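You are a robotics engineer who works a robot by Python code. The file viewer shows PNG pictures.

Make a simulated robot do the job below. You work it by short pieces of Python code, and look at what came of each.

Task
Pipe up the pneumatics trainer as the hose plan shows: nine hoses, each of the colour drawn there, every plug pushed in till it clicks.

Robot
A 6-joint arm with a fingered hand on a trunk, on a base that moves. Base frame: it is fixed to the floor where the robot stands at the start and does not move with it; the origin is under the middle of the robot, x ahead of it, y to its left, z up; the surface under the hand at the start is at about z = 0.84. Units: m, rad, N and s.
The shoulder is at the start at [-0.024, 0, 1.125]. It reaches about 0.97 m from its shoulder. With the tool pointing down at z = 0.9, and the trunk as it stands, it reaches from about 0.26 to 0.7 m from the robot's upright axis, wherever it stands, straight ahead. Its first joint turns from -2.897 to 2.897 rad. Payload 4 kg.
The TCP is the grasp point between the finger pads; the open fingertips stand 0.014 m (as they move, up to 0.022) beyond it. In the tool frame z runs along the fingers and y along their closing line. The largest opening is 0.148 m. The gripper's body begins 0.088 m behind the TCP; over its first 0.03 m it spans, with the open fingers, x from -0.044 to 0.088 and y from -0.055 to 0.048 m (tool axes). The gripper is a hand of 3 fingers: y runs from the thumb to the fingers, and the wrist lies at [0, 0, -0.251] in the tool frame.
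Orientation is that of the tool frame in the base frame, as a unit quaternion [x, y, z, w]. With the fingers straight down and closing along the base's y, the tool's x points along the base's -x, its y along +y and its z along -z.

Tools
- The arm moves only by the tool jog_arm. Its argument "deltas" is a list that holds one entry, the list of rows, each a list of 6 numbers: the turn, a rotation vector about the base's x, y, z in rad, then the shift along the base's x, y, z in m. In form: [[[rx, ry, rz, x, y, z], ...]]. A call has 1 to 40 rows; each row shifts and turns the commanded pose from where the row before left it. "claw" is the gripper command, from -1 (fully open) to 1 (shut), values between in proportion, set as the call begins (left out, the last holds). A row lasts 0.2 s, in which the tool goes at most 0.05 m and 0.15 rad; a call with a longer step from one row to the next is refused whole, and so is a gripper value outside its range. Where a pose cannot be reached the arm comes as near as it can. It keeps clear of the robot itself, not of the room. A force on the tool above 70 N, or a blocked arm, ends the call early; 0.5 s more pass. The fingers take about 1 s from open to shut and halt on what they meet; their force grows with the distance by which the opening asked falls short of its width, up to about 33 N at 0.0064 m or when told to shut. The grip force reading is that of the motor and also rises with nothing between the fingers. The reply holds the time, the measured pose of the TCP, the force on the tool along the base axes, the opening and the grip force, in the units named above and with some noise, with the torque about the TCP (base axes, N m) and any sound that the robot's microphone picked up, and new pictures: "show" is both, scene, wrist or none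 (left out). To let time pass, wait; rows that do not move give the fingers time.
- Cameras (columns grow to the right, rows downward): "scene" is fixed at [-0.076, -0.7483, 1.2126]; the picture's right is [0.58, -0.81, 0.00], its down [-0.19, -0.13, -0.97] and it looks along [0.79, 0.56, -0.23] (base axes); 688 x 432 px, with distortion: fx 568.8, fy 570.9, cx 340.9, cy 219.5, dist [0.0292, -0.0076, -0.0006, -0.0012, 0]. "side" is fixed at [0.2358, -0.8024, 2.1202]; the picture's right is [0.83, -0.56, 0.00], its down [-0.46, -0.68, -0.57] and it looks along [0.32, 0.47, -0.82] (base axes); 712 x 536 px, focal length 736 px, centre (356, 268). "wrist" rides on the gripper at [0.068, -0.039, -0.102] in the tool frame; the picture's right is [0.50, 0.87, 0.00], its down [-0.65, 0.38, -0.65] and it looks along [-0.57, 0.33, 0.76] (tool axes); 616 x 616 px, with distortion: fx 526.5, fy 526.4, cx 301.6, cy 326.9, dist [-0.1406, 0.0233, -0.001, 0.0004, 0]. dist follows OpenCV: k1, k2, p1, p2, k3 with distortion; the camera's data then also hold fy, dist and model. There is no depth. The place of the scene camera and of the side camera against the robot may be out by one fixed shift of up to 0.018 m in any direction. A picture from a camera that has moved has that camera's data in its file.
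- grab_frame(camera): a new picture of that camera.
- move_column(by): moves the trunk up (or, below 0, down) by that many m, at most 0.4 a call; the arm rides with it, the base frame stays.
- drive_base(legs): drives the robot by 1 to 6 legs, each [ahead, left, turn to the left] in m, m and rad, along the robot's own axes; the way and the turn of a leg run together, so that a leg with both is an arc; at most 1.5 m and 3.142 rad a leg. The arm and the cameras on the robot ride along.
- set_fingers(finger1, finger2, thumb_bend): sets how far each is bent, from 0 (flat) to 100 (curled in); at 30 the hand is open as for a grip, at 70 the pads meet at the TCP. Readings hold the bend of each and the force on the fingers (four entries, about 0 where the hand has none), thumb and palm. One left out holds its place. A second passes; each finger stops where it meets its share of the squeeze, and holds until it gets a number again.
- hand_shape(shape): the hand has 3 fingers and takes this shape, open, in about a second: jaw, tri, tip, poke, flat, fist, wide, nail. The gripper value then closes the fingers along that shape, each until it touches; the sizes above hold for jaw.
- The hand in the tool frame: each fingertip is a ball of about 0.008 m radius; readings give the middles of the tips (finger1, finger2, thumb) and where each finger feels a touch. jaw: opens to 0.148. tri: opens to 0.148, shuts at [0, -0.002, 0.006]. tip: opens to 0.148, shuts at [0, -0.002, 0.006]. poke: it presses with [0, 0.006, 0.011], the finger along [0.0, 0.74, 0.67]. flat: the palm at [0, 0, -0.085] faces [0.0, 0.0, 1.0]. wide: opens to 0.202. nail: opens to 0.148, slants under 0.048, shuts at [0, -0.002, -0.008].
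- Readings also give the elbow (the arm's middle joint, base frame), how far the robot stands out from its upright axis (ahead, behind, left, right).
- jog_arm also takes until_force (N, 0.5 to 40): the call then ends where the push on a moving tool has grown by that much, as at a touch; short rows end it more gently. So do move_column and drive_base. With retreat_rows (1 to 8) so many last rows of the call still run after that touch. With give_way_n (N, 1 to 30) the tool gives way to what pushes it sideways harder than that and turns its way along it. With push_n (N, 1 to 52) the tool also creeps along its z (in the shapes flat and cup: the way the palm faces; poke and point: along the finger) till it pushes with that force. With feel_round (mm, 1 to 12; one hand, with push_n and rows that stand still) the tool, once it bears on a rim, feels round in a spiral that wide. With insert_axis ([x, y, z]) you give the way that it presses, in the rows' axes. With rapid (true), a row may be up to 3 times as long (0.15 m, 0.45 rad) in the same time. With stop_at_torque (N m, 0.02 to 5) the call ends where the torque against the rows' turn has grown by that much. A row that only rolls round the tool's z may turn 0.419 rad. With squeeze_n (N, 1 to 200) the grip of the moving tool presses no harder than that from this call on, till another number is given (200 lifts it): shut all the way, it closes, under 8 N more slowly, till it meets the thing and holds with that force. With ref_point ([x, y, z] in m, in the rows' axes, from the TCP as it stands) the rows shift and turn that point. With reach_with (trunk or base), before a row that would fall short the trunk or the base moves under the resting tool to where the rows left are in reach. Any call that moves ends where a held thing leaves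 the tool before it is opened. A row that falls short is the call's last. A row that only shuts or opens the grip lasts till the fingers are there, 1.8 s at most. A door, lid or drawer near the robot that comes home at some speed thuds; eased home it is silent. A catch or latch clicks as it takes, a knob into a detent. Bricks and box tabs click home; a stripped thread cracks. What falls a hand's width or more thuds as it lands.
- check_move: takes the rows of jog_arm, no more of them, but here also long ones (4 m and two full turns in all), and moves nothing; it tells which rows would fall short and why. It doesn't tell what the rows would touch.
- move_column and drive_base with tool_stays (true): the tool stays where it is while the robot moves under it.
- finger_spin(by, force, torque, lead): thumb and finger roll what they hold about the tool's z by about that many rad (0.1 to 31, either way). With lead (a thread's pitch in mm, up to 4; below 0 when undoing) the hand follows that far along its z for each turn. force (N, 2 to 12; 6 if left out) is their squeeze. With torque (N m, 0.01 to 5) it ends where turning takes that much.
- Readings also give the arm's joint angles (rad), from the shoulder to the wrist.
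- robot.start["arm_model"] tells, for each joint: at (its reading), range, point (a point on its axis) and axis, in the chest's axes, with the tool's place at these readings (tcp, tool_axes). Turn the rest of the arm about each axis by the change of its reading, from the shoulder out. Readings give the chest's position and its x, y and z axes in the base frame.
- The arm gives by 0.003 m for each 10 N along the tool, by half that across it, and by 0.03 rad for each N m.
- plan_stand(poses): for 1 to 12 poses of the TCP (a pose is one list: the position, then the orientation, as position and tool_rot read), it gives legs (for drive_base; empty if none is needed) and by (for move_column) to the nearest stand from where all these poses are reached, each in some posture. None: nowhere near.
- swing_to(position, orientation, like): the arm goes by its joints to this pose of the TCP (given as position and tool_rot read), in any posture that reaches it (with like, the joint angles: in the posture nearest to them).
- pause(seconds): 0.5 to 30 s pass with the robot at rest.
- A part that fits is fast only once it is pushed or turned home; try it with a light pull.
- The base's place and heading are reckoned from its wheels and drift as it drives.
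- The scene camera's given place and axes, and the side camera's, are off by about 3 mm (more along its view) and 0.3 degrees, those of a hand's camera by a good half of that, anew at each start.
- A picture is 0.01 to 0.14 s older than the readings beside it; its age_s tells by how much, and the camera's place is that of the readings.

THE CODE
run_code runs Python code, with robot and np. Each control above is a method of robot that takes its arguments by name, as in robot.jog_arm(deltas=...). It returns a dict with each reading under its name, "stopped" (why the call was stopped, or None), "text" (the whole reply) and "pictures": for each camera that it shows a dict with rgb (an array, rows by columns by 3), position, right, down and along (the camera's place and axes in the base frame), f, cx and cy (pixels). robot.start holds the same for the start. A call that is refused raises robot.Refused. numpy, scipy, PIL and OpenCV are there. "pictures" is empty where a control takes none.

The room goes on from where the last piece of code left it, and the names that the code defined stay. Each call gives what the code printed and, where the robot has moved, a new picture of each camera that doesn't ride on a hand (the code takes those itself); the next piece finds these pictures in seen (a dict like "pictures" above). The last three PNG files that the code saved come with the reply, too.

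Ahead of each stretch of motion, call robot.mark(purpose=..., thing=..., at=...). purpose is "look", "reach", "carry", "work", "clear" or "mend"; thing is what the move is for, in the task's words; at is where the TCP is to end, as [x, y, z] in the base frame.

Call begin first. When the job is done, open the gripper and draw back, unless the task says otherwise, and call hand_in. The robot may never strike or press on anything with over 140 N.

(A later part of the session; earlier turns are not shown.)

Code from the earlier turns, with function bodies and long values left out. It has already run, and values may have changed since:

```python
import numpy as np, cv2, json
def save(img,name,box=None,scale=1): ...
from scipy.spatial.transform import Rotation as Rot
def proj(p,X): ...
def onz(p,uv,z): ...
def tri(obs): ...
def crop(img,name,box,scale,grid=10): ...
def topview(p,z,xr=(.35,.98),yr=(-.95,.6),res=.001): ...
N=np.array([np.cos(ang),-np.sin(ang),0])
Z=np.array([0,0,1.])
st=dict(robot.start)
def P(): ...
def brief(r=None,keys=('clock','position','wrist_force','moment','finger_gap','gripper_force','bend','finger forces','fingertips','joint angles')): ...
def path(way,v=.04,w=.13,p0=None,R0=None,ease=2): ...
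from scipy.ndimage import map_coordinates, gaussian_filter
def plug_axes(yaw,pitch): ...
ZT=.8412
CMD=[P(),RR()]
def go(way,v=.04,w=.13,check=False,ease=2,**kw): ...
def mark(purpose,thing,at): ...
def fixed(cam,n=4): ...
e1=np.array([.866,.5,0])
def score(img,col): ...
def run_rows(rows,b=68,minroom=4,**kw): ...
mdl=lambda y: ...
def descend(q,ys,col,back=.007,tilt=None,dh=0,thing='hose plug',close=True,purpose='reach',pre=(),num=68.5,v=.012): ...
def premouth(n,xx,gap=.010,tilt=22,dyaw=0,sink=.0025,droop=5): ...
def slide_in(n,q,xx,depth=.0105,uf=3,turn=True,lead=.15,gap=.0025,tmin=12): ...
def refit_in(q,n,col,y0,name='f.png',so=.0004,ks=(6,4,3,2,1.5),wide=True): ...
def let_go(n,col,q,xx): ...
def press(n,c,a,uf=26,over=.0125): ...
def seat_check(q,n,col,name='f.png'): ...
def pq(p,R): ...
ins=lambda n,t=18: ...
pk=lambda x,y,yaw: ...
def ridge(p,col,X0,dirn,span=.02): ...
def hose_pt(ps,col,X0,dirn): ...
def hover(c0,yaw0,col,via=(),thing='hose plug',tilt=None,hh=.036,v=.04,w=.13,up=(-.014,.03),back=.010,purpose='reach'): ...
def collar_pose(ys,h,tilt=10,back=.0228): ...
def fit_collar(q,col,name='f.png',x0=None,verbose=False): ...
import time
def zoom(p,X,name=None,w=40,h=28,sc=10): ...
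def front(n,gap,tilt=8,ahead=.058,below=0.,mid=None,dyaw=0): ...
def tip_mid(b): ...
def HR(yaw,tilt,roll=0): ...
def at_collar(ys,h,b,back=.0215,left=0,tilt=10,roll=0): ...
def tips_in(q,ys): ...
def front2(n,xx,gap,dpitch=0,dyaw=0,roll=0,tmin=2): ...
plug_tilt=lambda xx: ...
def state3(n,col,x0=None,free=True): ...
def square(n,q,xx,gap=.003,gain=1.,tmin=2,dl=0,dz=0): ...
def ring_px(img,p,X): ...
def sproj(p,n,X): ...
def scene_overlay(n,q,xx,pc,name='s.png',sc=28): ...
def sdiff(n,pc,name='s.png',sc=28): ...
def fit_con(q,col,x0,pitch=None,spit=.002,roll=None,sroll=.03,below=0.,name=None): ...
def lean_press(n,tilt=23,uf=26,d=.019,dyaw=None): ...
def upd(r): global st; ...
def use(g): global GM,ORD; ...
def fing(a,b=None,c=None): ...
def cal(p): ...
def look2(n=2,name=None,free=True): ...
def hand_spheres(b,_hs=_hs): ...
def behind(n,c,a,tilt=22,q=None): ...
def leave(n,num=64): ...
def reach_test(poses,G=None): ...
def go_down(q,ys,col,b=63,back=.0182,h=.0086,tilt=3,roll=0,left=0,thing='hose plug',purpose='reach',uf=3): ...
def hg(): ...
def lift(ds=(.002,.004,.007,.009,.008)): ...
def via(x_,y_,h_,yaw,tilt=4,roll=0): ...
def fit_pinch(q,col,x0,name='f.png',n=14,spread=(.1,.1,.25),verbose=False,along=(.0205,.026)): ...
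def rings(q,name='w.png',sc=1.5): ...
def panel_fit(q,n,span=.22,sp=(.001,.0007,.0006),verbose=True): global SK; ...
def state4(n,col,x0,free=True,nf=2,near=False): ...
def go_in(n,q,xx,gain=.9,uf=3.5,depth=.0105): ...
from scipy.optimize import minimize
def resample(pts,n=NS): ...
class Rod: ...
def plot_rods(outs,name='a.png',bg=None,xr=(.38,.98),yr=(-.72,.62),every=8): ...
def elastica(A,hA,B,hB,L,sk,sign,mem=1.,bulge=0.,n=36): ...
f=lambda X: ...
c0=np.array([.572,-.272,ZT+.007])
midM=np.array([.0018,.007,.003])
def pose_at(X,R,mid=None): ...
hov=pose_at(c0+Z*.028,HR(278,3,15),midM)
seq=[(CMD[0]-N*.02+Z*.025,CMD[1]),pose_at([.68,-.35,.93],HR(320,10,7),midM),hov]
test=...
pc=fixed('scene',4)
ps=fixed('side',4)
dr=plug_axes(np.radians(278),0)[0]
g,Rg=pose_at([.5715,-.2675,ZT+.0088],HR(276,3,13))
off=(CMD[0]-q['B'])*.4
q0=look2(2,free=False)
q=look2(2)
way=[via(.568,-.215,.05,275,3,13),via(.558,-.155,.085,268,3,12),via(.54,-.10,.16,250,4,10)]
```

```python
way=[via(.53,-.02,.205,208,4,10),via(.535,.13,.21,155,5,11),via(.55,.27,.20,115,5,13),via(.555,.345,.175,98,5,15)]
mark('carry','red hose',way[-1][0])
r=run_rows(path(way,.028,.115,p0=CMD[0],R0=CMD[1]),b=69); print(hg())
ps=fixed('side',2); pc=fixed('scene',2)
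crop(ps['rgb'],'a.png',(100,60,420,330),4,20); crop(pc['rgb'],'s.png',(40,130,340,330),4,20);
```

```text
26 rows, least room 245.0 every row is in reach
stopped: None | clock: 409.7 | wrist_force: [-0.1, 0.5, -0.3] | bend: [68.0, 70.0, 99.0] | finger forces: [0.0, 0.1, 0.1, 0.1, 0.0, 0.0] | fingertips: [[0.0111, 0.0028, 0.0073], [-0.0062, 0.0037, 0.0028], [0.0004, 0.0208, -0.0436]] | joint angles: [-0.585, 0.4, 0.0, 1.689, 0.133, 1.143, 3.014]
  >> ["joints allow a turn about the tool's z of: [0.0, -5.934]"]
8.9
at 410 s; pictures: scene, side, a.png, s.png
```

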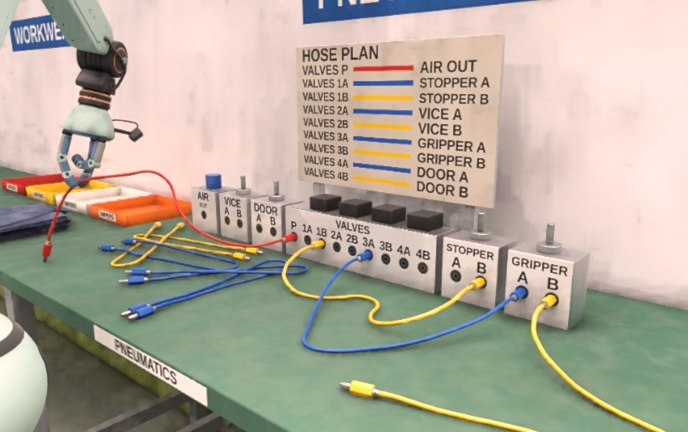

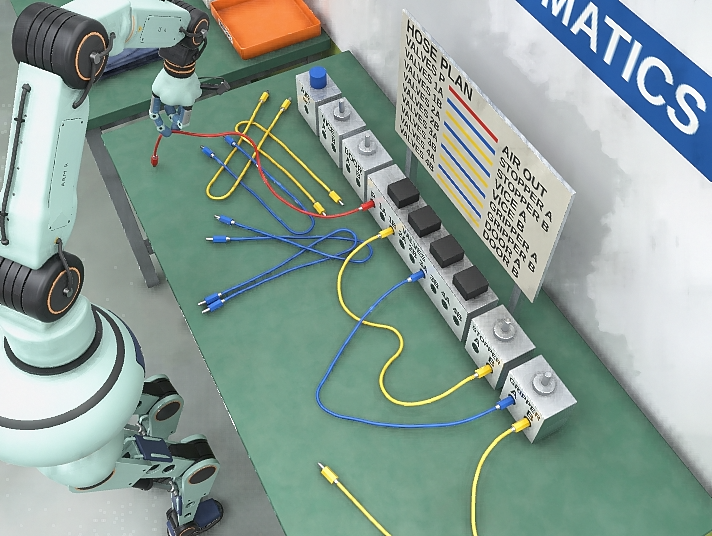

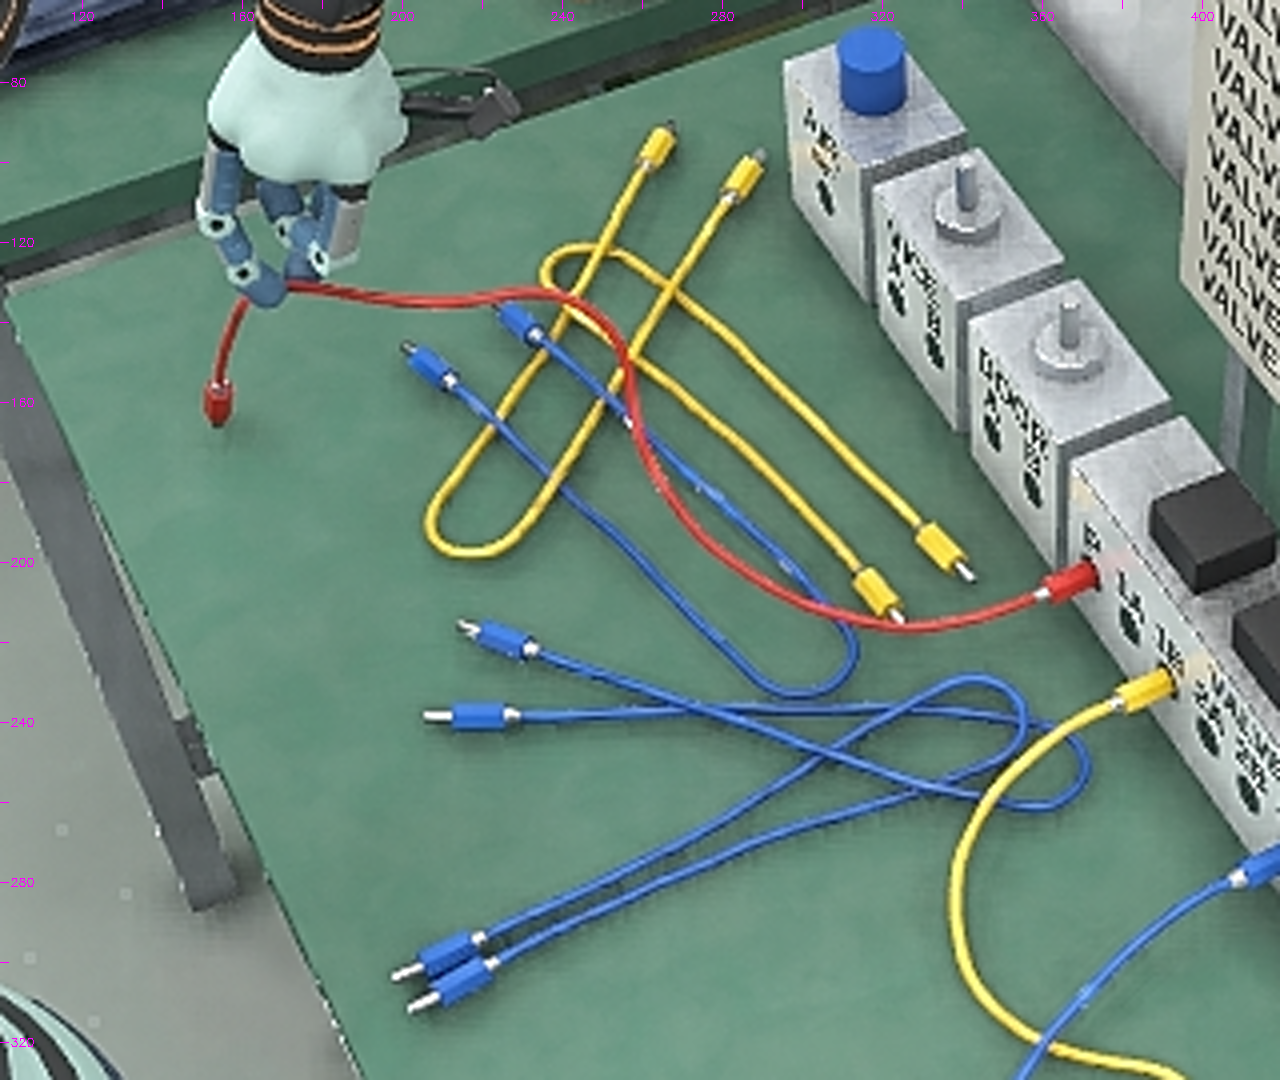

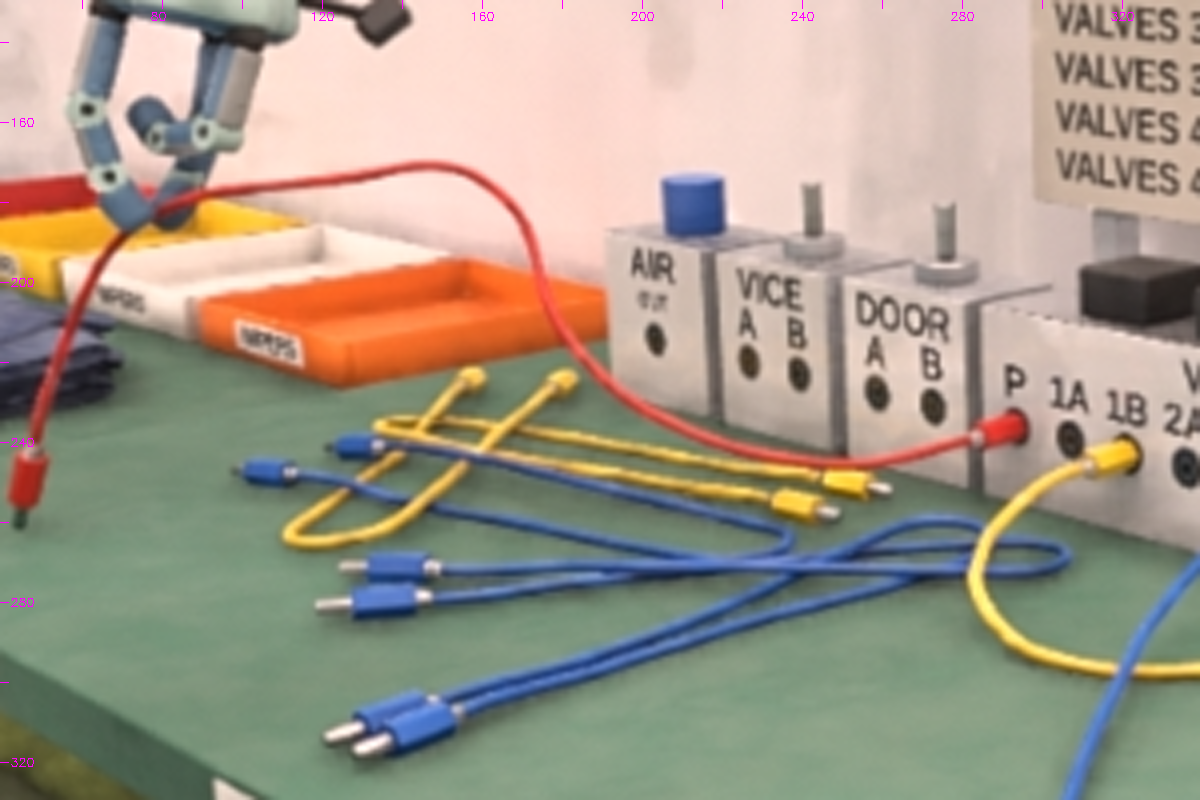

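```python
print(tri([(ps,(154.,166.5)),(pc,(44.7,261.))]))
way=[via(.545,.345,.135,101,7,15),via(.525,.325,.07,106,9,15),via(.508,.298,.016,110,10,15)]
mark('carry','red hose',way[-1][0])
r=run_rows(path(way,.016,.1,p0=CMD[0],R0=CMD[1]),b=69); print(hg())
ps=fixed('side',2); crop(ps['rgb'],'a.png',(100,60,420,330),4,20); q=look2(2,'w.png')
```

```text
(array([0.5224, 0.437 , 0.8442]), [array([-0., -0.]), array([0., 0.])])
13 rows, least room 233.0 every row is in reach
stopped: None | clock: 412.8 | wrist_force: [0.2, -0.1, 0.1] | bend: [68.0, 70.0, 99.0] | finger forces: [0.0, 0.0, 0.1, 0.1, 0.1, 0.1] | fingertips: [[0.0111, 0.0028, 0.0073], [-0.0062, 0.0037, 0.0028], [0.0004, 0.0208, -0.0436]] | joint angles: [-0.515, 0.571, 0.0, 1.984, 0.23, 0.707, 2.63]
  >> ["joints allow a turn about the tool's z of: [0.349, -5.585]"]
8.9
at 413 s; pictures: scene, side, a.png, w.png
```

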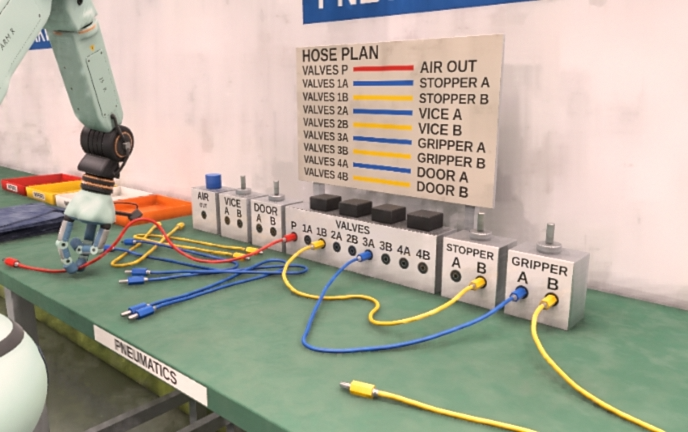

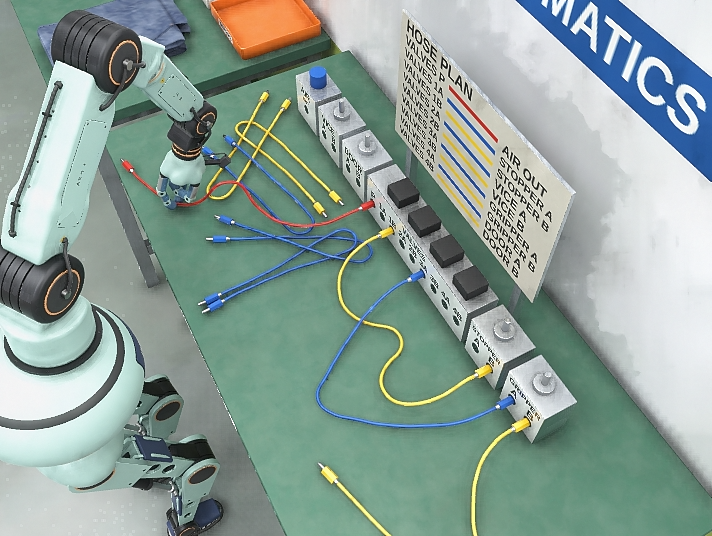

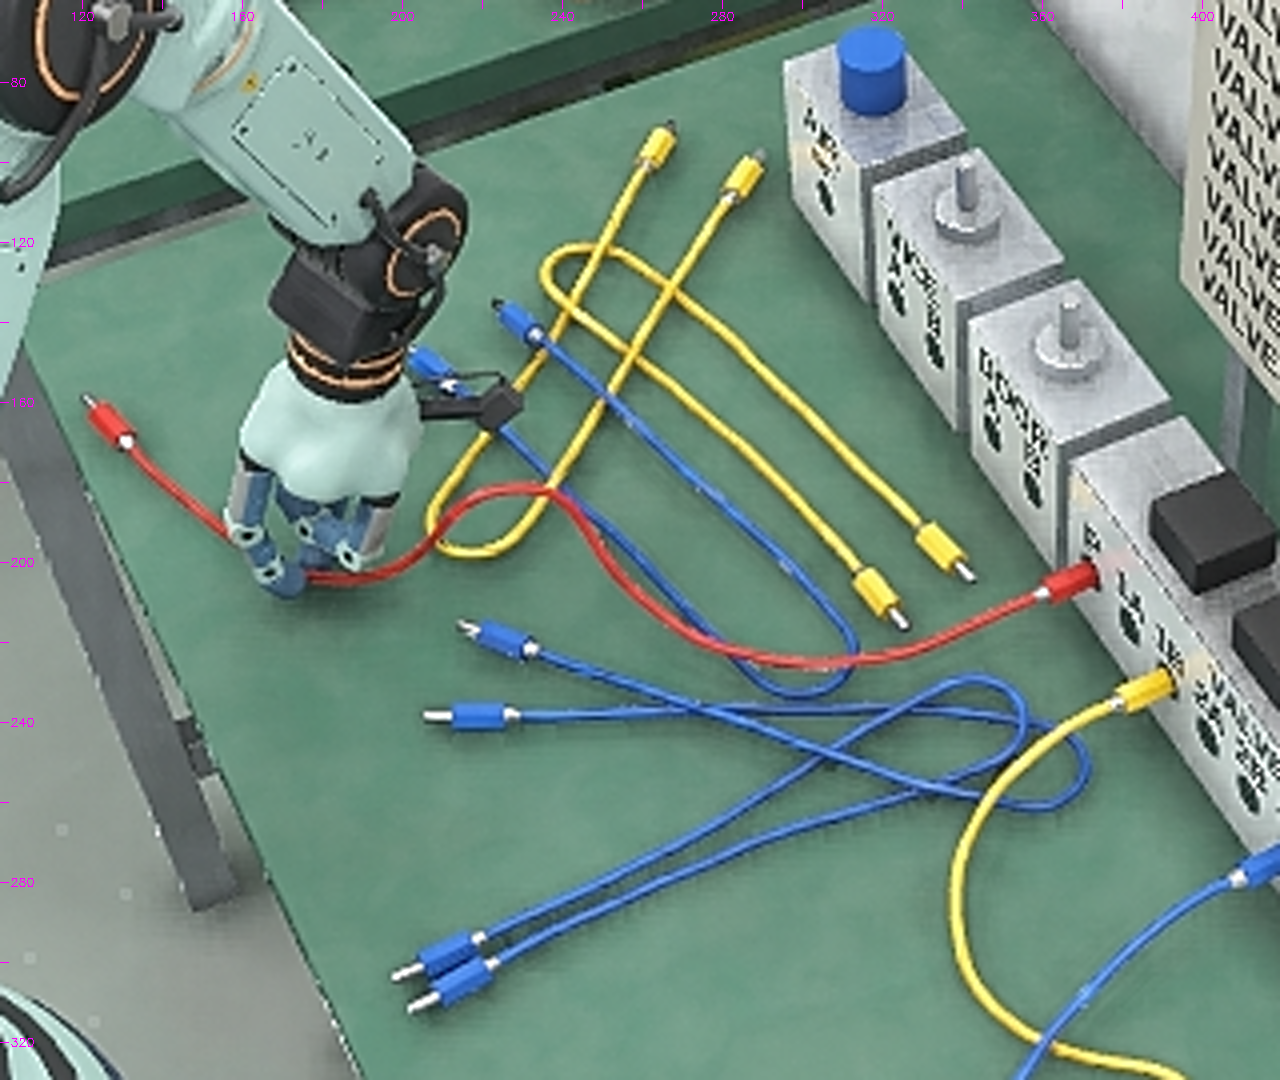

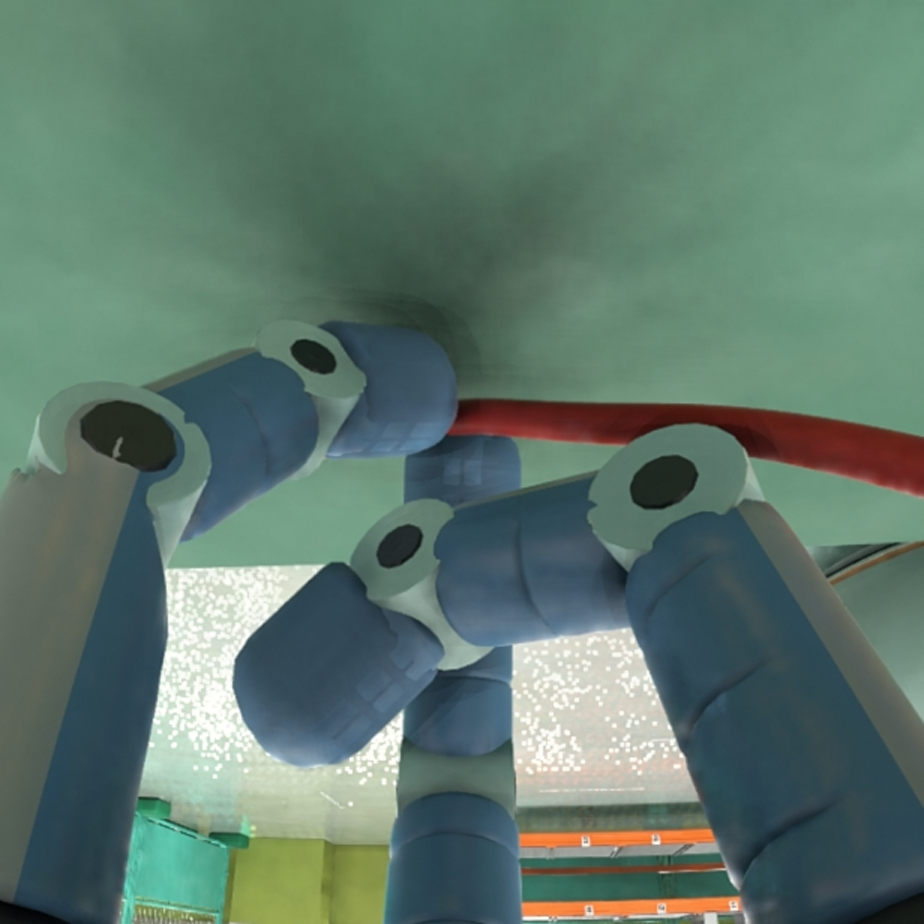

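```python
pc=fixed('scene',2); crop(pc['rgb'],'s.png',(0,180,300,330),5,20)
print('plug',onz(ps,[127,165.5],ZT+.007),'tip',onz(ps,[121,159],ZT+.007))
print('edge',onz(ps,[[122,184],[104,146],[150,239]],ZT))
def trace3d(pa,pb,col,pts):
    sc=gaussian_filter(score(pb['rgb'],col),.7); out=[]
    for u in pts:
        hs=np.arange(.002,.14,.001); X=np.array([np.ravel(onz(pa,u,ZT+h_)) for h_ in hs]); uv=proj(pb,X); v=map_coordinates(sc,uv.T[::-1],order=1); i=v.argmax(); out.append(np.r_[X[i,:2],hs[i],v[i]])
    return np.array(out)
print(trace3d(ps,pc,'R',[(185,204),(200,201),(210,193),(220,184),(232,181.5),(243,187),(250,198),(260,210),(280,221),(305,225),(335,219)]).round(3))
```

```text
plug [[0.471  0.4711 0.8482]] tip [[0.4679 0.4981 0.8482]]
edge [[0.4389 0.4314 0.8412]
 [0.453  0.5673 0.8412]
 [0.4238 0.2502 0.8412]]
[[0.525 0.272 0.029 0.973]
 [0.53  0.171 0.134 1.   ]
 [0.564 0.201 0.108 1.   ]
 [0.593 0.213 0.106 1.   ]
 [0.617 0.204 0.107 1.   ]
 [0.626 0.17  0.116 1.   ]
 [0.619 0.125 0.129 1.   ]
 [0.617 0.081 0.137 0.999]
 [0.676 0.119 0.021 0.984]
 [0.715 0.079 0.021 0.989]
 [0.772 0.048 0.034 0.993]]
at 413 s; pictures: s.png
```

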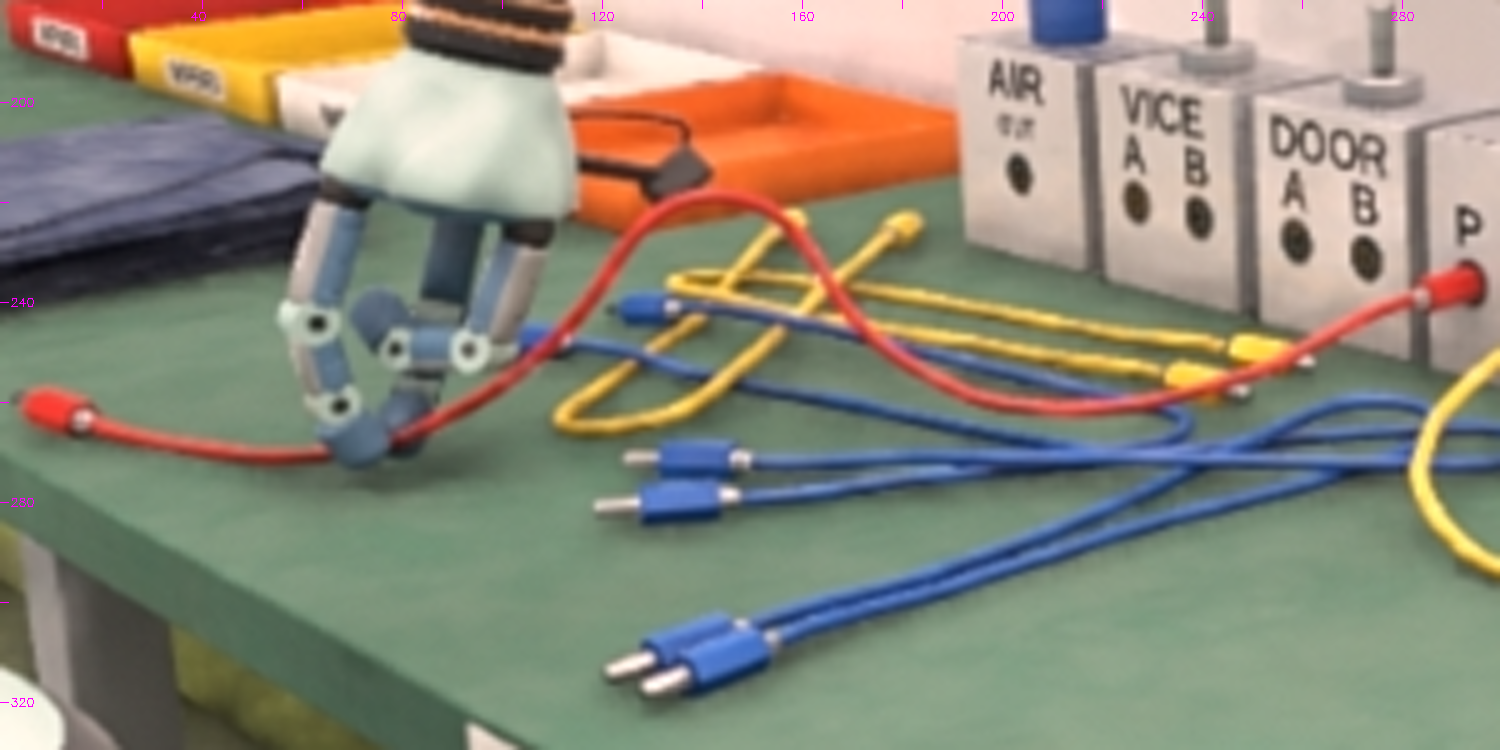

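```python
class Rod3:
    def __init__(s,A,hA,L=.49,n=28,sk=.32,mem=.9,gj=1.,g=1/4.4e-4,sign=1):
        s.A=np.array(A); s.R0=Rot.from_rotvec(Z*hA).as_matrix(); s.n=n; s.ds=L/n; ss=np.arange(n)*s.ds; k=np.exp(-((ss-sk)/.045)**4)
        s.r0=np.outer(sign*mem*np.pi*k/k.sum(),[0,0,1]); s.K=np.array([gj,1,1])/s.ds; s.g=g; s.r=s.r0*.5
    def fk(s,r):
        M=Rot.from_rotvec(r).as_matrix(); R=s.R0; Rs=[]
        for m in M: R=R@m; Rs.append(R)
        Rs=np.array(Rs); return np.r_[[s.A],s.A+np.cumsum(Rs[:,:,0]*s.ds,0)],Rs
    def solve(s,B,RB,kr=(300,3,300),it=300):
        def f(v):
            r=v.reshape(-1,3); X,Rs=s.fk(r); E=.5*(s.K*(r-s.r0)**2).sum(); F=np.zeros_like(X)
            E+=s.g*s.ds*X[:,2].sum(); F[:,2]+=s.g*s.ds; p=np.minimum(X[:,2]-.006,0); E+=2e4*p@p; F[:,2]+=4e4*p
            e=X[-1]-B; E+=1e5*e@e; F[-1]+=2e5*e
            w=Rot.from_matrix(RB.T@Rs[-1]).as_rotvec(); E+=.5*(np.array(kr)*w*w).sum(); tq=RB@(np.array(kr)*w)
            SF=np.cumsum(F[::-1],0)[::-1]; SM=np.cumsum(np.cross(X,F)[::-1],0)[::-1]; T=SM[1:]-np.cross(X[:-1],SF[1:])+tq
            Tl=np.einsum('nji,nj->ni',Rs,T); c=np.cross(r,Tl); G=Tl+.5*c+np.cross(r,c)/6
            return E,(s.K*(r-s.r0)+G).ravel()
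        o=minimize(f,s.r.ravel(),jac=True,method='BFGS',options=dict(maxiter=it,gtol=1e-2)); s.r=o.x.reshape(-1,3); X,Rs=s.fk(s.r); return X
def endR(yaw,roll=0): return Rot.from_euler('ZX',[yaw,roll],degrees=True).as_matrix()
def apex(X): return X[18].round(3)
Pc=[.822,.038,.044]; hist=[([.57,-.265,.008],276),([.558,-.155,.085],268),([.54,-.10,.16],250),([.53,-.02,.205],208),([.535,.13,.21],155),([.55,.27,.2],115),([.555,.345,.175],98),([.525,.325,.07],106),([.508,.298,.016],110)]
RODS={}
for gj,g,mem in ((1,2270,.9),(1,1000,.9),(.5,1000,.9),(1,500,.9),(.5,500,.9)):
    rd=Rod3(Pc,np.radians(174),gj=gj,g=g,mem=mem); o=[]
    for B,yw in hist: X=rd.solve(np.array(B),endR(yw)); o.append(apex(X))
    RODS[gj,g]=rd; print(gj,g,'at hover',o[-3],'now',o[-1])
```

```text
1 2270 at hover [0.624 0.263 0.055] now [0.656 0.244 0.005]
1 1000 at hover [0.642 0.271 0.047] now [0.656 0.243 0.006]
0.5 1000 at hover [0.627 0.269 0.038] now [0.656 0.243 0.006]
1 500 at hover [0.649 0.271 0.057] now [0.655 0.242 0.006]
0.5 500 at hover [0.631 0.268 0.043] now [0.656 0.243 0.006]
at 413 s; pictures: none, as the robot has not moved
```

```python
def reproj(X,obs):
    c=0
    for p,pts in obs:
        Xd=np.array([np.interp(np.linspace(0,28,200),np.arange(29),X[:,i]) for i in range(3)]).T+Z*ZT; uv=proj(p,Xd)
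        c+=np.mean([np.linalg.norm(uv-u,axis=1).min()**2 for u in pts])
    return (c/2)**.5
ob_now=[(ps,[(185,204),(200,201),(210,193),(220,184),(232,181.5),(243,187),(250,198),(260,210),(280,221),(305,225),(335,219)]),(pc,[(90,261),(110,248),(126,226),(143,218.5),(158,226),(172,245),(190,257),(215,261),(250,254)])]
ob_hov=[(ps,[(180,131.5),(210,134),(235,132.5),(252,142),(257,160),(268,186),(290,205),(325,216),(350,211)]),(pc,[(95,176),(125,173),(150,170),(168,182),(178,208),(200,232),(230,243),(255,245),(275,241)])]
res=[]; t0=time.time()
for g in (250,600):
  for twA,twB in ((0,-60),(0,-120),(-60,0),(-120,0),(-60,-60),(-90,-90),(None,0),(None,-60)):
    rd=Rod3(Pc,np.radians(174),g=g,mem=.9)
    if twA is None: rd.K=np.tile(rd.K,(rd.n,1)); rd.K[0,0]=.01
    else: rd.R0=endR(174,twA)
    for i,(B,yw) in enumerate(hist):
        if i in (1,3,5): continue
        X=rd.solve(np.array(B),endR(yw,twB),it=150)
        if i==6: e1=reproj(X,ob_hov); ah=apex(X)
    res.append((g,twA,twB,rd)); print(g,twA,twB,round(e1,1),round(reproj(X,ob_now),1),ah,apex(X))
print(time.time()-t0)
```

```text
250 0 -60 15.5 13.9 [0.69  0.291 0.088] [0.672 0.271 0.014]
250 0 -120 3.6 6.8 [0.67  0.223 0.187] [0.656 0.258 0.081]
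250 -60 0 21.8 17.7 [0.667 0.266 0.086] [0.655 0.241 0.012]
250 -120 0 17.7 6.8 [0.669 0.248 0.112] [0.592 0.187 0.107]
250 -60 -60 7.8 13.1 [0.698 0.259 0.138] [0.672 0.271 0.021]
250 -90 -90 3.5 25.8 [0.667 0.216 0.186] [0.54  0.138 0.064]
250 None 0 26.5 17.7 [0.635 0.255 0.057] [0.655 0.239 0.007]
250 None -60 11.2 13.9 [0.698 0.277 0.112] [0.672 0.271 0.014]
600 0 -60 16.1 14.4 [0.689 0.279 0.089] [0.672 0.272 0.011]
600 0 -120 7.2 8.4 [0.672 0.229 0.157] [0.667 0.265 0.043]
600 -60 0 25.7 18.5 [0.66  0.267 0.072] [0.655 0.24  0.008]
600 -120 0 22.2 17.4 [0.662 0.247 0.097] [0.645 0.223 0.029]
600 -60 -60 14.1 14.2 [0.694 0.279 0.098] [0.673 0.272 0.014]
600 -90 -90 8.9 10.0 [0.666 0.216 0.154] [0.674 0.272 0.038]
600 None 0 30.5 18.5 [0.643 0.272 0.049] [0.656 0.243 0.006]
600 None -60 18.1 14.3 [0.682 0.282 0.078] [0.672 0.271 0.012]
22.811387062072754
at 413 s; pictures: none, as the robot has not moved
```

```python
for g in (250,450):
  for mem in (.7,.95):
    rd=Rod3(Pc,np.radians(174),g=g,mem=mem); tw=0; o=[]
    for i,(B,yw) in enumerate(hist):
        for rep_ in range(1 if i==0 else 3):
            X=rd.solve(np.array(B),endR(yw,tw),kr=(300 if i==0 else .3,3,300),it=120)
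            tw+=np.degrees(Rot.from_matrix(endR(yw,tw).T@rd.fk(rd.r)[1][-1]).as_rotvec()[0])
        o.append(round(tw))
        if i==6: e1=reproj(X,ob_hov); ah=apex(X)
    print(g,mem,o,round(e1,1),round(reproj(X,ob_now),1),ah,apex(X))
for g,twA,twB,rd in res:
    if (g,twA,twB) in ((250,0,-120),(250,-120,0),(250,-90,-90)):
        r0=rd.r.copy(); tw=twB; print('twist/m at pinch',(rd.r[-2,0]/rd.ds).round(1))
        for k in range(5):
            X=rd.solve(np.array(hist[-1][0]),endR(110,tw),kr=(.3,3,300),it=120); tw+=np.degrees(Rot.from_matrix(endR(110,tw).T@rd.fk(rd.r)[1][-1]).as_rotvec()[0])
        print(twA,twB,'released ->',round(tw),apex(X)); rd.r=r0
```

```text
250 0.7 [0, -16, -21, -17, -6, -10, -31, -56, -87] 23.2 11.2 [0.668 0.265 0.072] [0.674 0.275 0.029]
250 0.95 [1, -18, -17, -23, 43, -21, -43, -55, -73] 14.7 12.4 [0.691 0.277 0.1  ] [0.674 0.275 0.018]
450 0.7 [0, -15, -16, -21, -15, -14, -36, -42, -71] 21.8 13.7 [0.673 0.272 0.075] [0.676 0.279 0.013]
450 0.95 [0, -14, -12, -18, 7, -11, -36, -30, -75] 21.9 14.3 [0.673 0.278 0.069] [0.674 0.282 0.012]
twist/m at pinch -3.6
0 -120 released -> -84 [0.674 0.277 0.029]
twist/m at pinch 5.4
-120 0 released -> -186 [0.527 0.129 0.009]
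twist/m at pinch 4.2
-90 -90 released -> -190 [0.527 0.13  0.014]
at 413 s; pictures: none, as the robot has not moved
```

```python
im=topview(ps,ZT+0.006,xr=(0.38,0.98),yr=(-0.3,0.62),res=0.001)
f=lambda X: np.round(np.c_[(.62-X[:,1])*1000,(.98-X[:,0])*1000]).astype(np.int32)
cols=[(255,255,255),(255,0,255),(0,255,255),(255,160,0)]
for g,twA,twB,rd in res:
    if (g,twA,twB) in ((250,-120,0),(250,-90,-90),(250,0,-120)):
        r0=rd.r.copy()
        for k,(B,yw) in enumerate((([.495,.255,.014],90),([.49,.225,.014],85))):
            rd.r=r0.copy()
            for t_ in (.5,1): X=rd.solve(np.array(hist[-1][0])*(1-t_)+t_*np.array(B),endR(110+(yw-110)*t_,twB-30*t_),it=150)
            a1=apex(X); tw=twB-30
            for j in range(4):
                X=rd.solve(np.array(B),endR(yw,tw),kr=(.3,3,300),it=120); tw+=np.degrees(Rot.from_matrix(endR(yw,tw).T@rd.fk(rd.r)[1][-1]).as_rotvec()[0])
            print(twA,twB,B,'held',a1,'released',apex(X),'moment at pinch',(rd.r[-2]/rd.ds).round(0)); cv2.polylines(im,[f(X)],False,cols[k+2*(twA==0)],1,cv2.LINE_AA)
        rd.r=r0
save(im,'a.png',scale=1.5)
```

```text
0 -120 [0.495, 0.255, 0.014] held [0.57  0.162 0.125] released [0.57  0.162 0.125] moment at pinch [ 0.  3. -1.]
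0 -120 [0.49, 0.225, 0.014] held [0.571 0.156 0.136] released [0.571 0.156 0.136] moment at pinch [ 1.  4. -1.]
-120 0 [0.495, 0.255, 0.014] held [0.534 0.097 0.056] released [0.517 0.086 0.011] moment at pinch [-0.  0.  1.]
-120 0 [0.49, 0.225, 0.014] held [0.526 0.064 0.046] released [0.514 0.058 0.012] moment at pinch [-1.  0.  3.]
-90 -90 [0.495, 0.255, 0.014] held [0.521 0.091 0.051] released [0.517 0.088 0.017] moment at pinch [-1.  1.  1.]
-90 -90 [0.49, 0.225, 0.014] held [0.517 0.061 0.05 ] released [0.514 0.059 0.018] moment at pinch [-1.  1.  2.]
at 413 s; pictures: a.png
```

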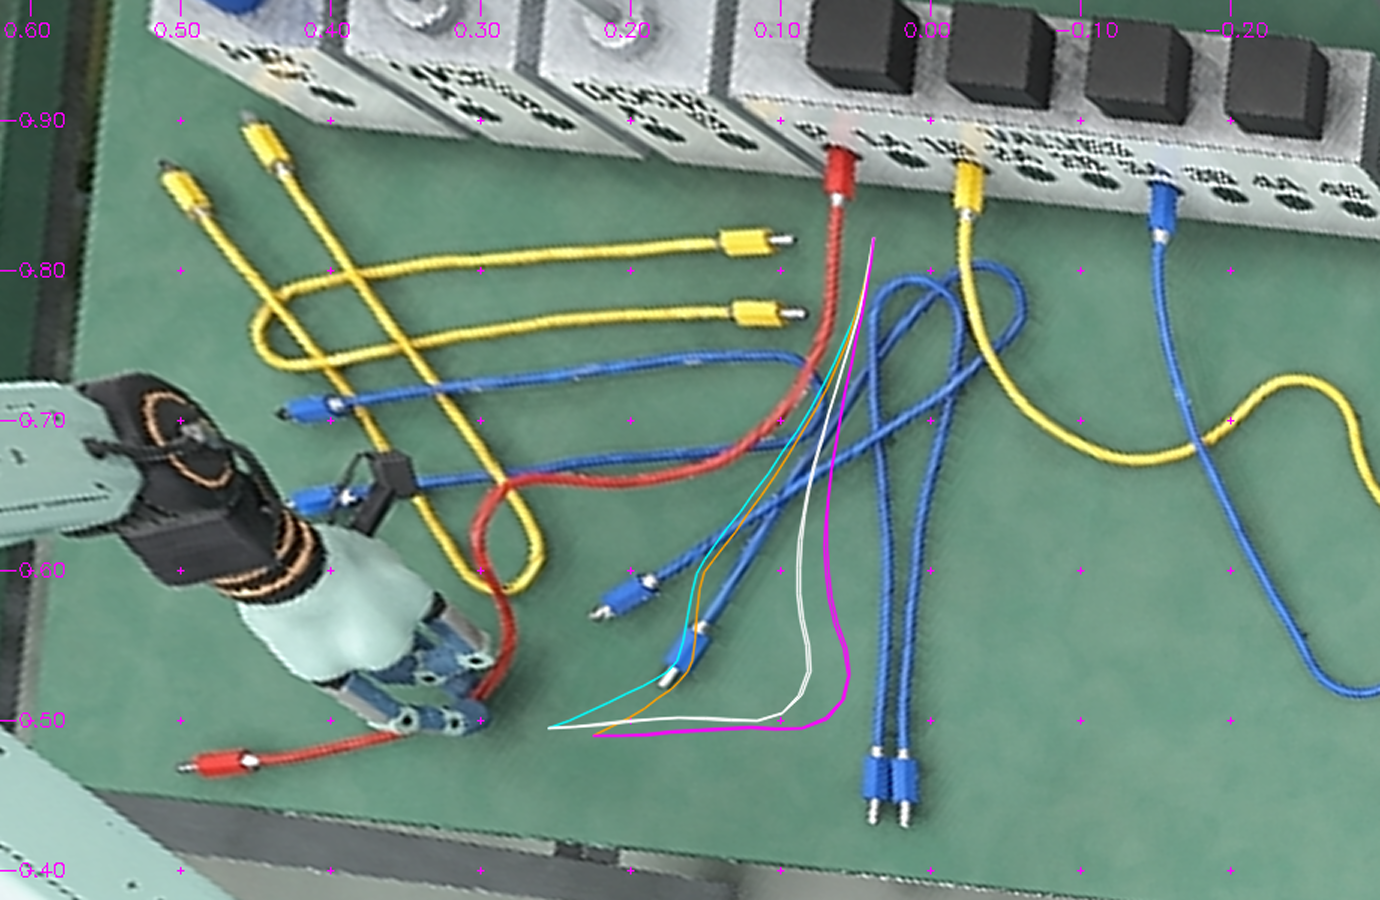

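```python
for yw,tl,rl in ((92,16,-8),(96,18,-5),(98,20,0),(100,18,5)):
    way=[via(.497,.252,.016,yw,tl,rl)]; rows=path(way,.01,.07,p0=CMD[0],R0=CMD[1]); t=robot.check_move(deltas=[rows])['text'].split('\n')[0]; print(yw,tl,rl,t[:90])
    if 'every row' in t: break
mark('carry','red hose',way[-1][0]); r=run_rows(rows,b=69); print(hg())
ps=fixed('side',2); pc=fixed('scene',2); crop(ps['rgb'],'a.png',(100,60,420,330),4,20); crop(pc['rgb'],'s.png',(0,180,300,330),5,20);
```

```text
92 16 -8 every row is in reach
10 rows, least room 243.5 every row is in reach
stopped: None | clock: 415.1 | wrist_force: [-0.6, -0.6, -0.1] | bend: [68.0, 70.0, 99.0] | finger forces: [0.1, 0.1, 0.1, 0.1, 0.0, 0.1] | fingertips: [[0.0111, 0.0028, 0.0073], [-0.0062, 0.0037, 0.0028], [0.0004, 0.0208, -0.0436]] | joint angles: [-0.426, 0.379, 0.0, 2.48, 2.002, 0.168, 0.997]
  >> ["joints allow a turn about the tool's z of: [2.094, -4.014]"]
8.9
at 415 s; pictures: scene, side, a.png, s.png
```

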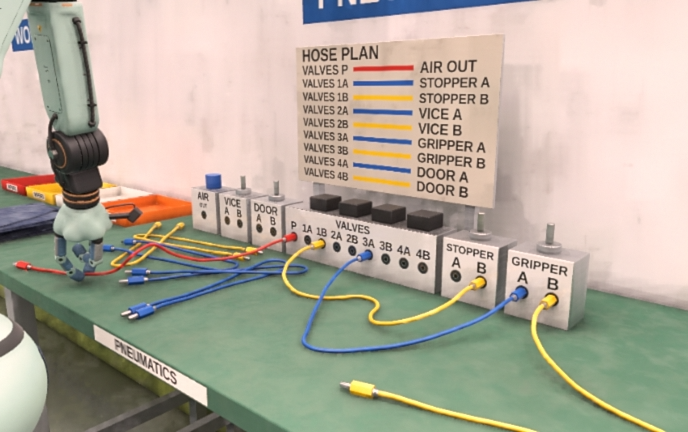

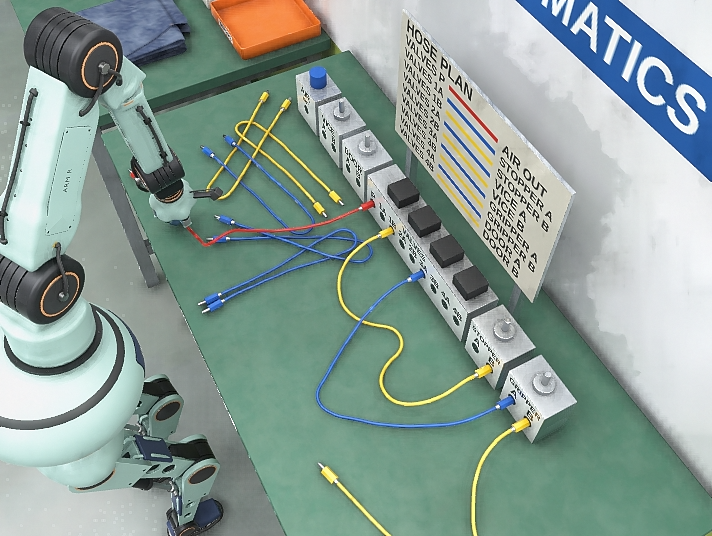

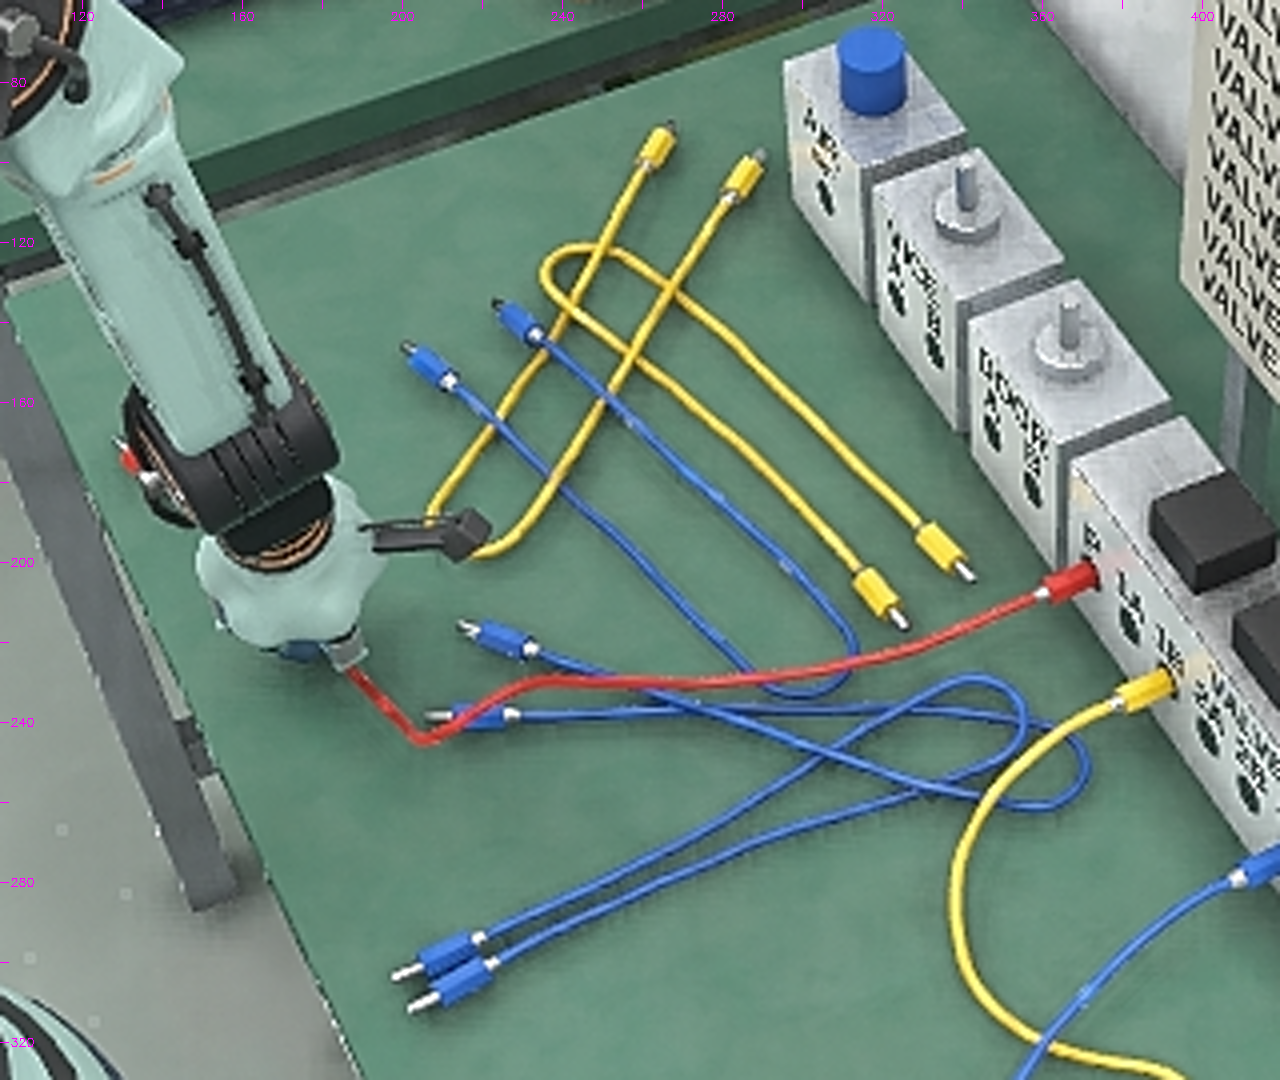

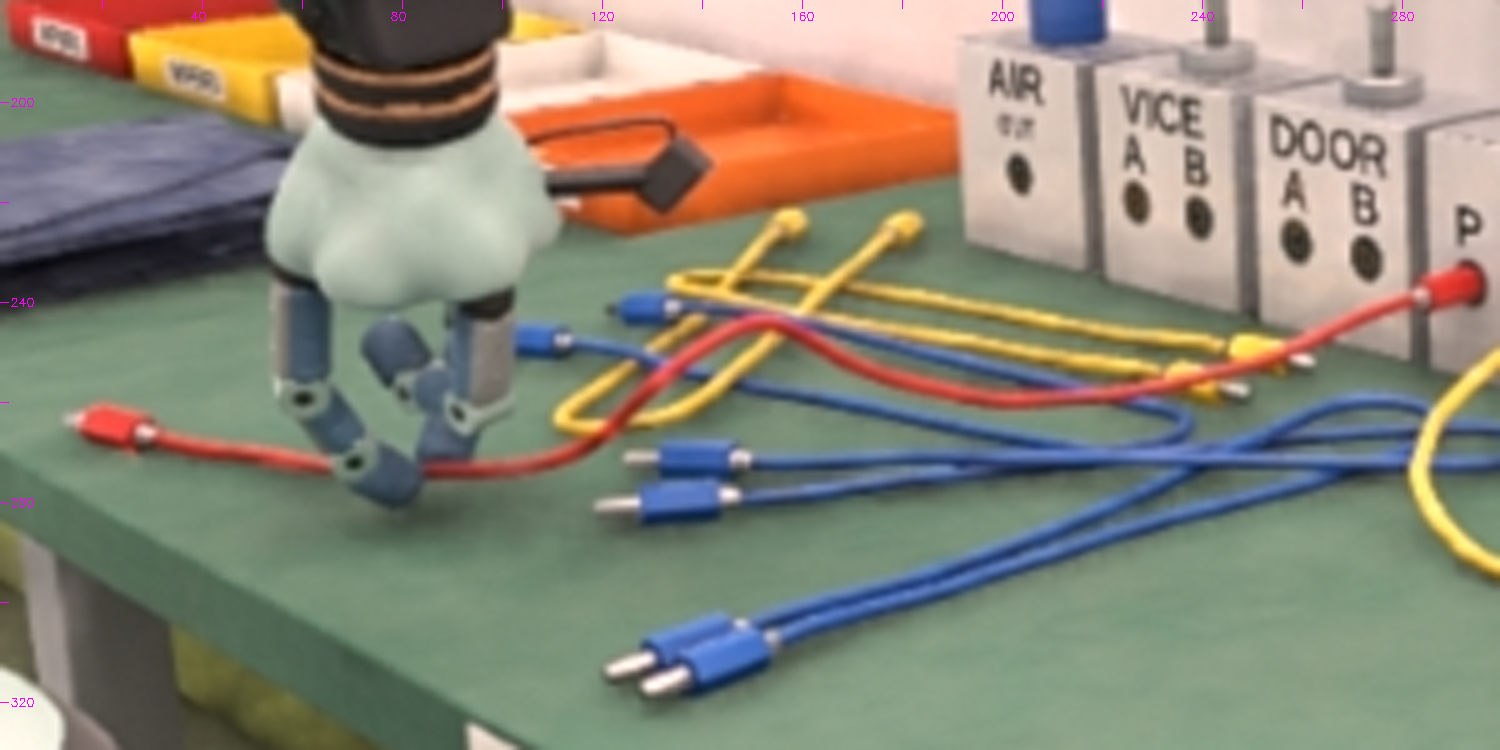

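```python
mark('clear','red hose',P()+Z*.03)
fing(62,59); brief(keys=('clock','wrist_force','bend','fingertips'))
ps=fixed('side',2); pc=fixed('scene',2); crop(ps['rgb'],'a.png',(100,60,420,330),4,20); crop(pc['rgb'],'s.png',(0,180,300,330),5,20);
```

```text
stopped: None | clock: 416.0 | wrist_force: [0.4, 0.4, 0.0] | bend: [62.0, 61.0, 99.0] | fingertips: [[0.0192, 0.0105, 0.0055], [-0.0182, 0.0102, 0.0009], [0.0004, 0.0208, -0.0436]]
  >> ['mean force: [0.03, -0.24, 0.12]']
at 416 s; pictures: scene, side, a.png, s.png
```

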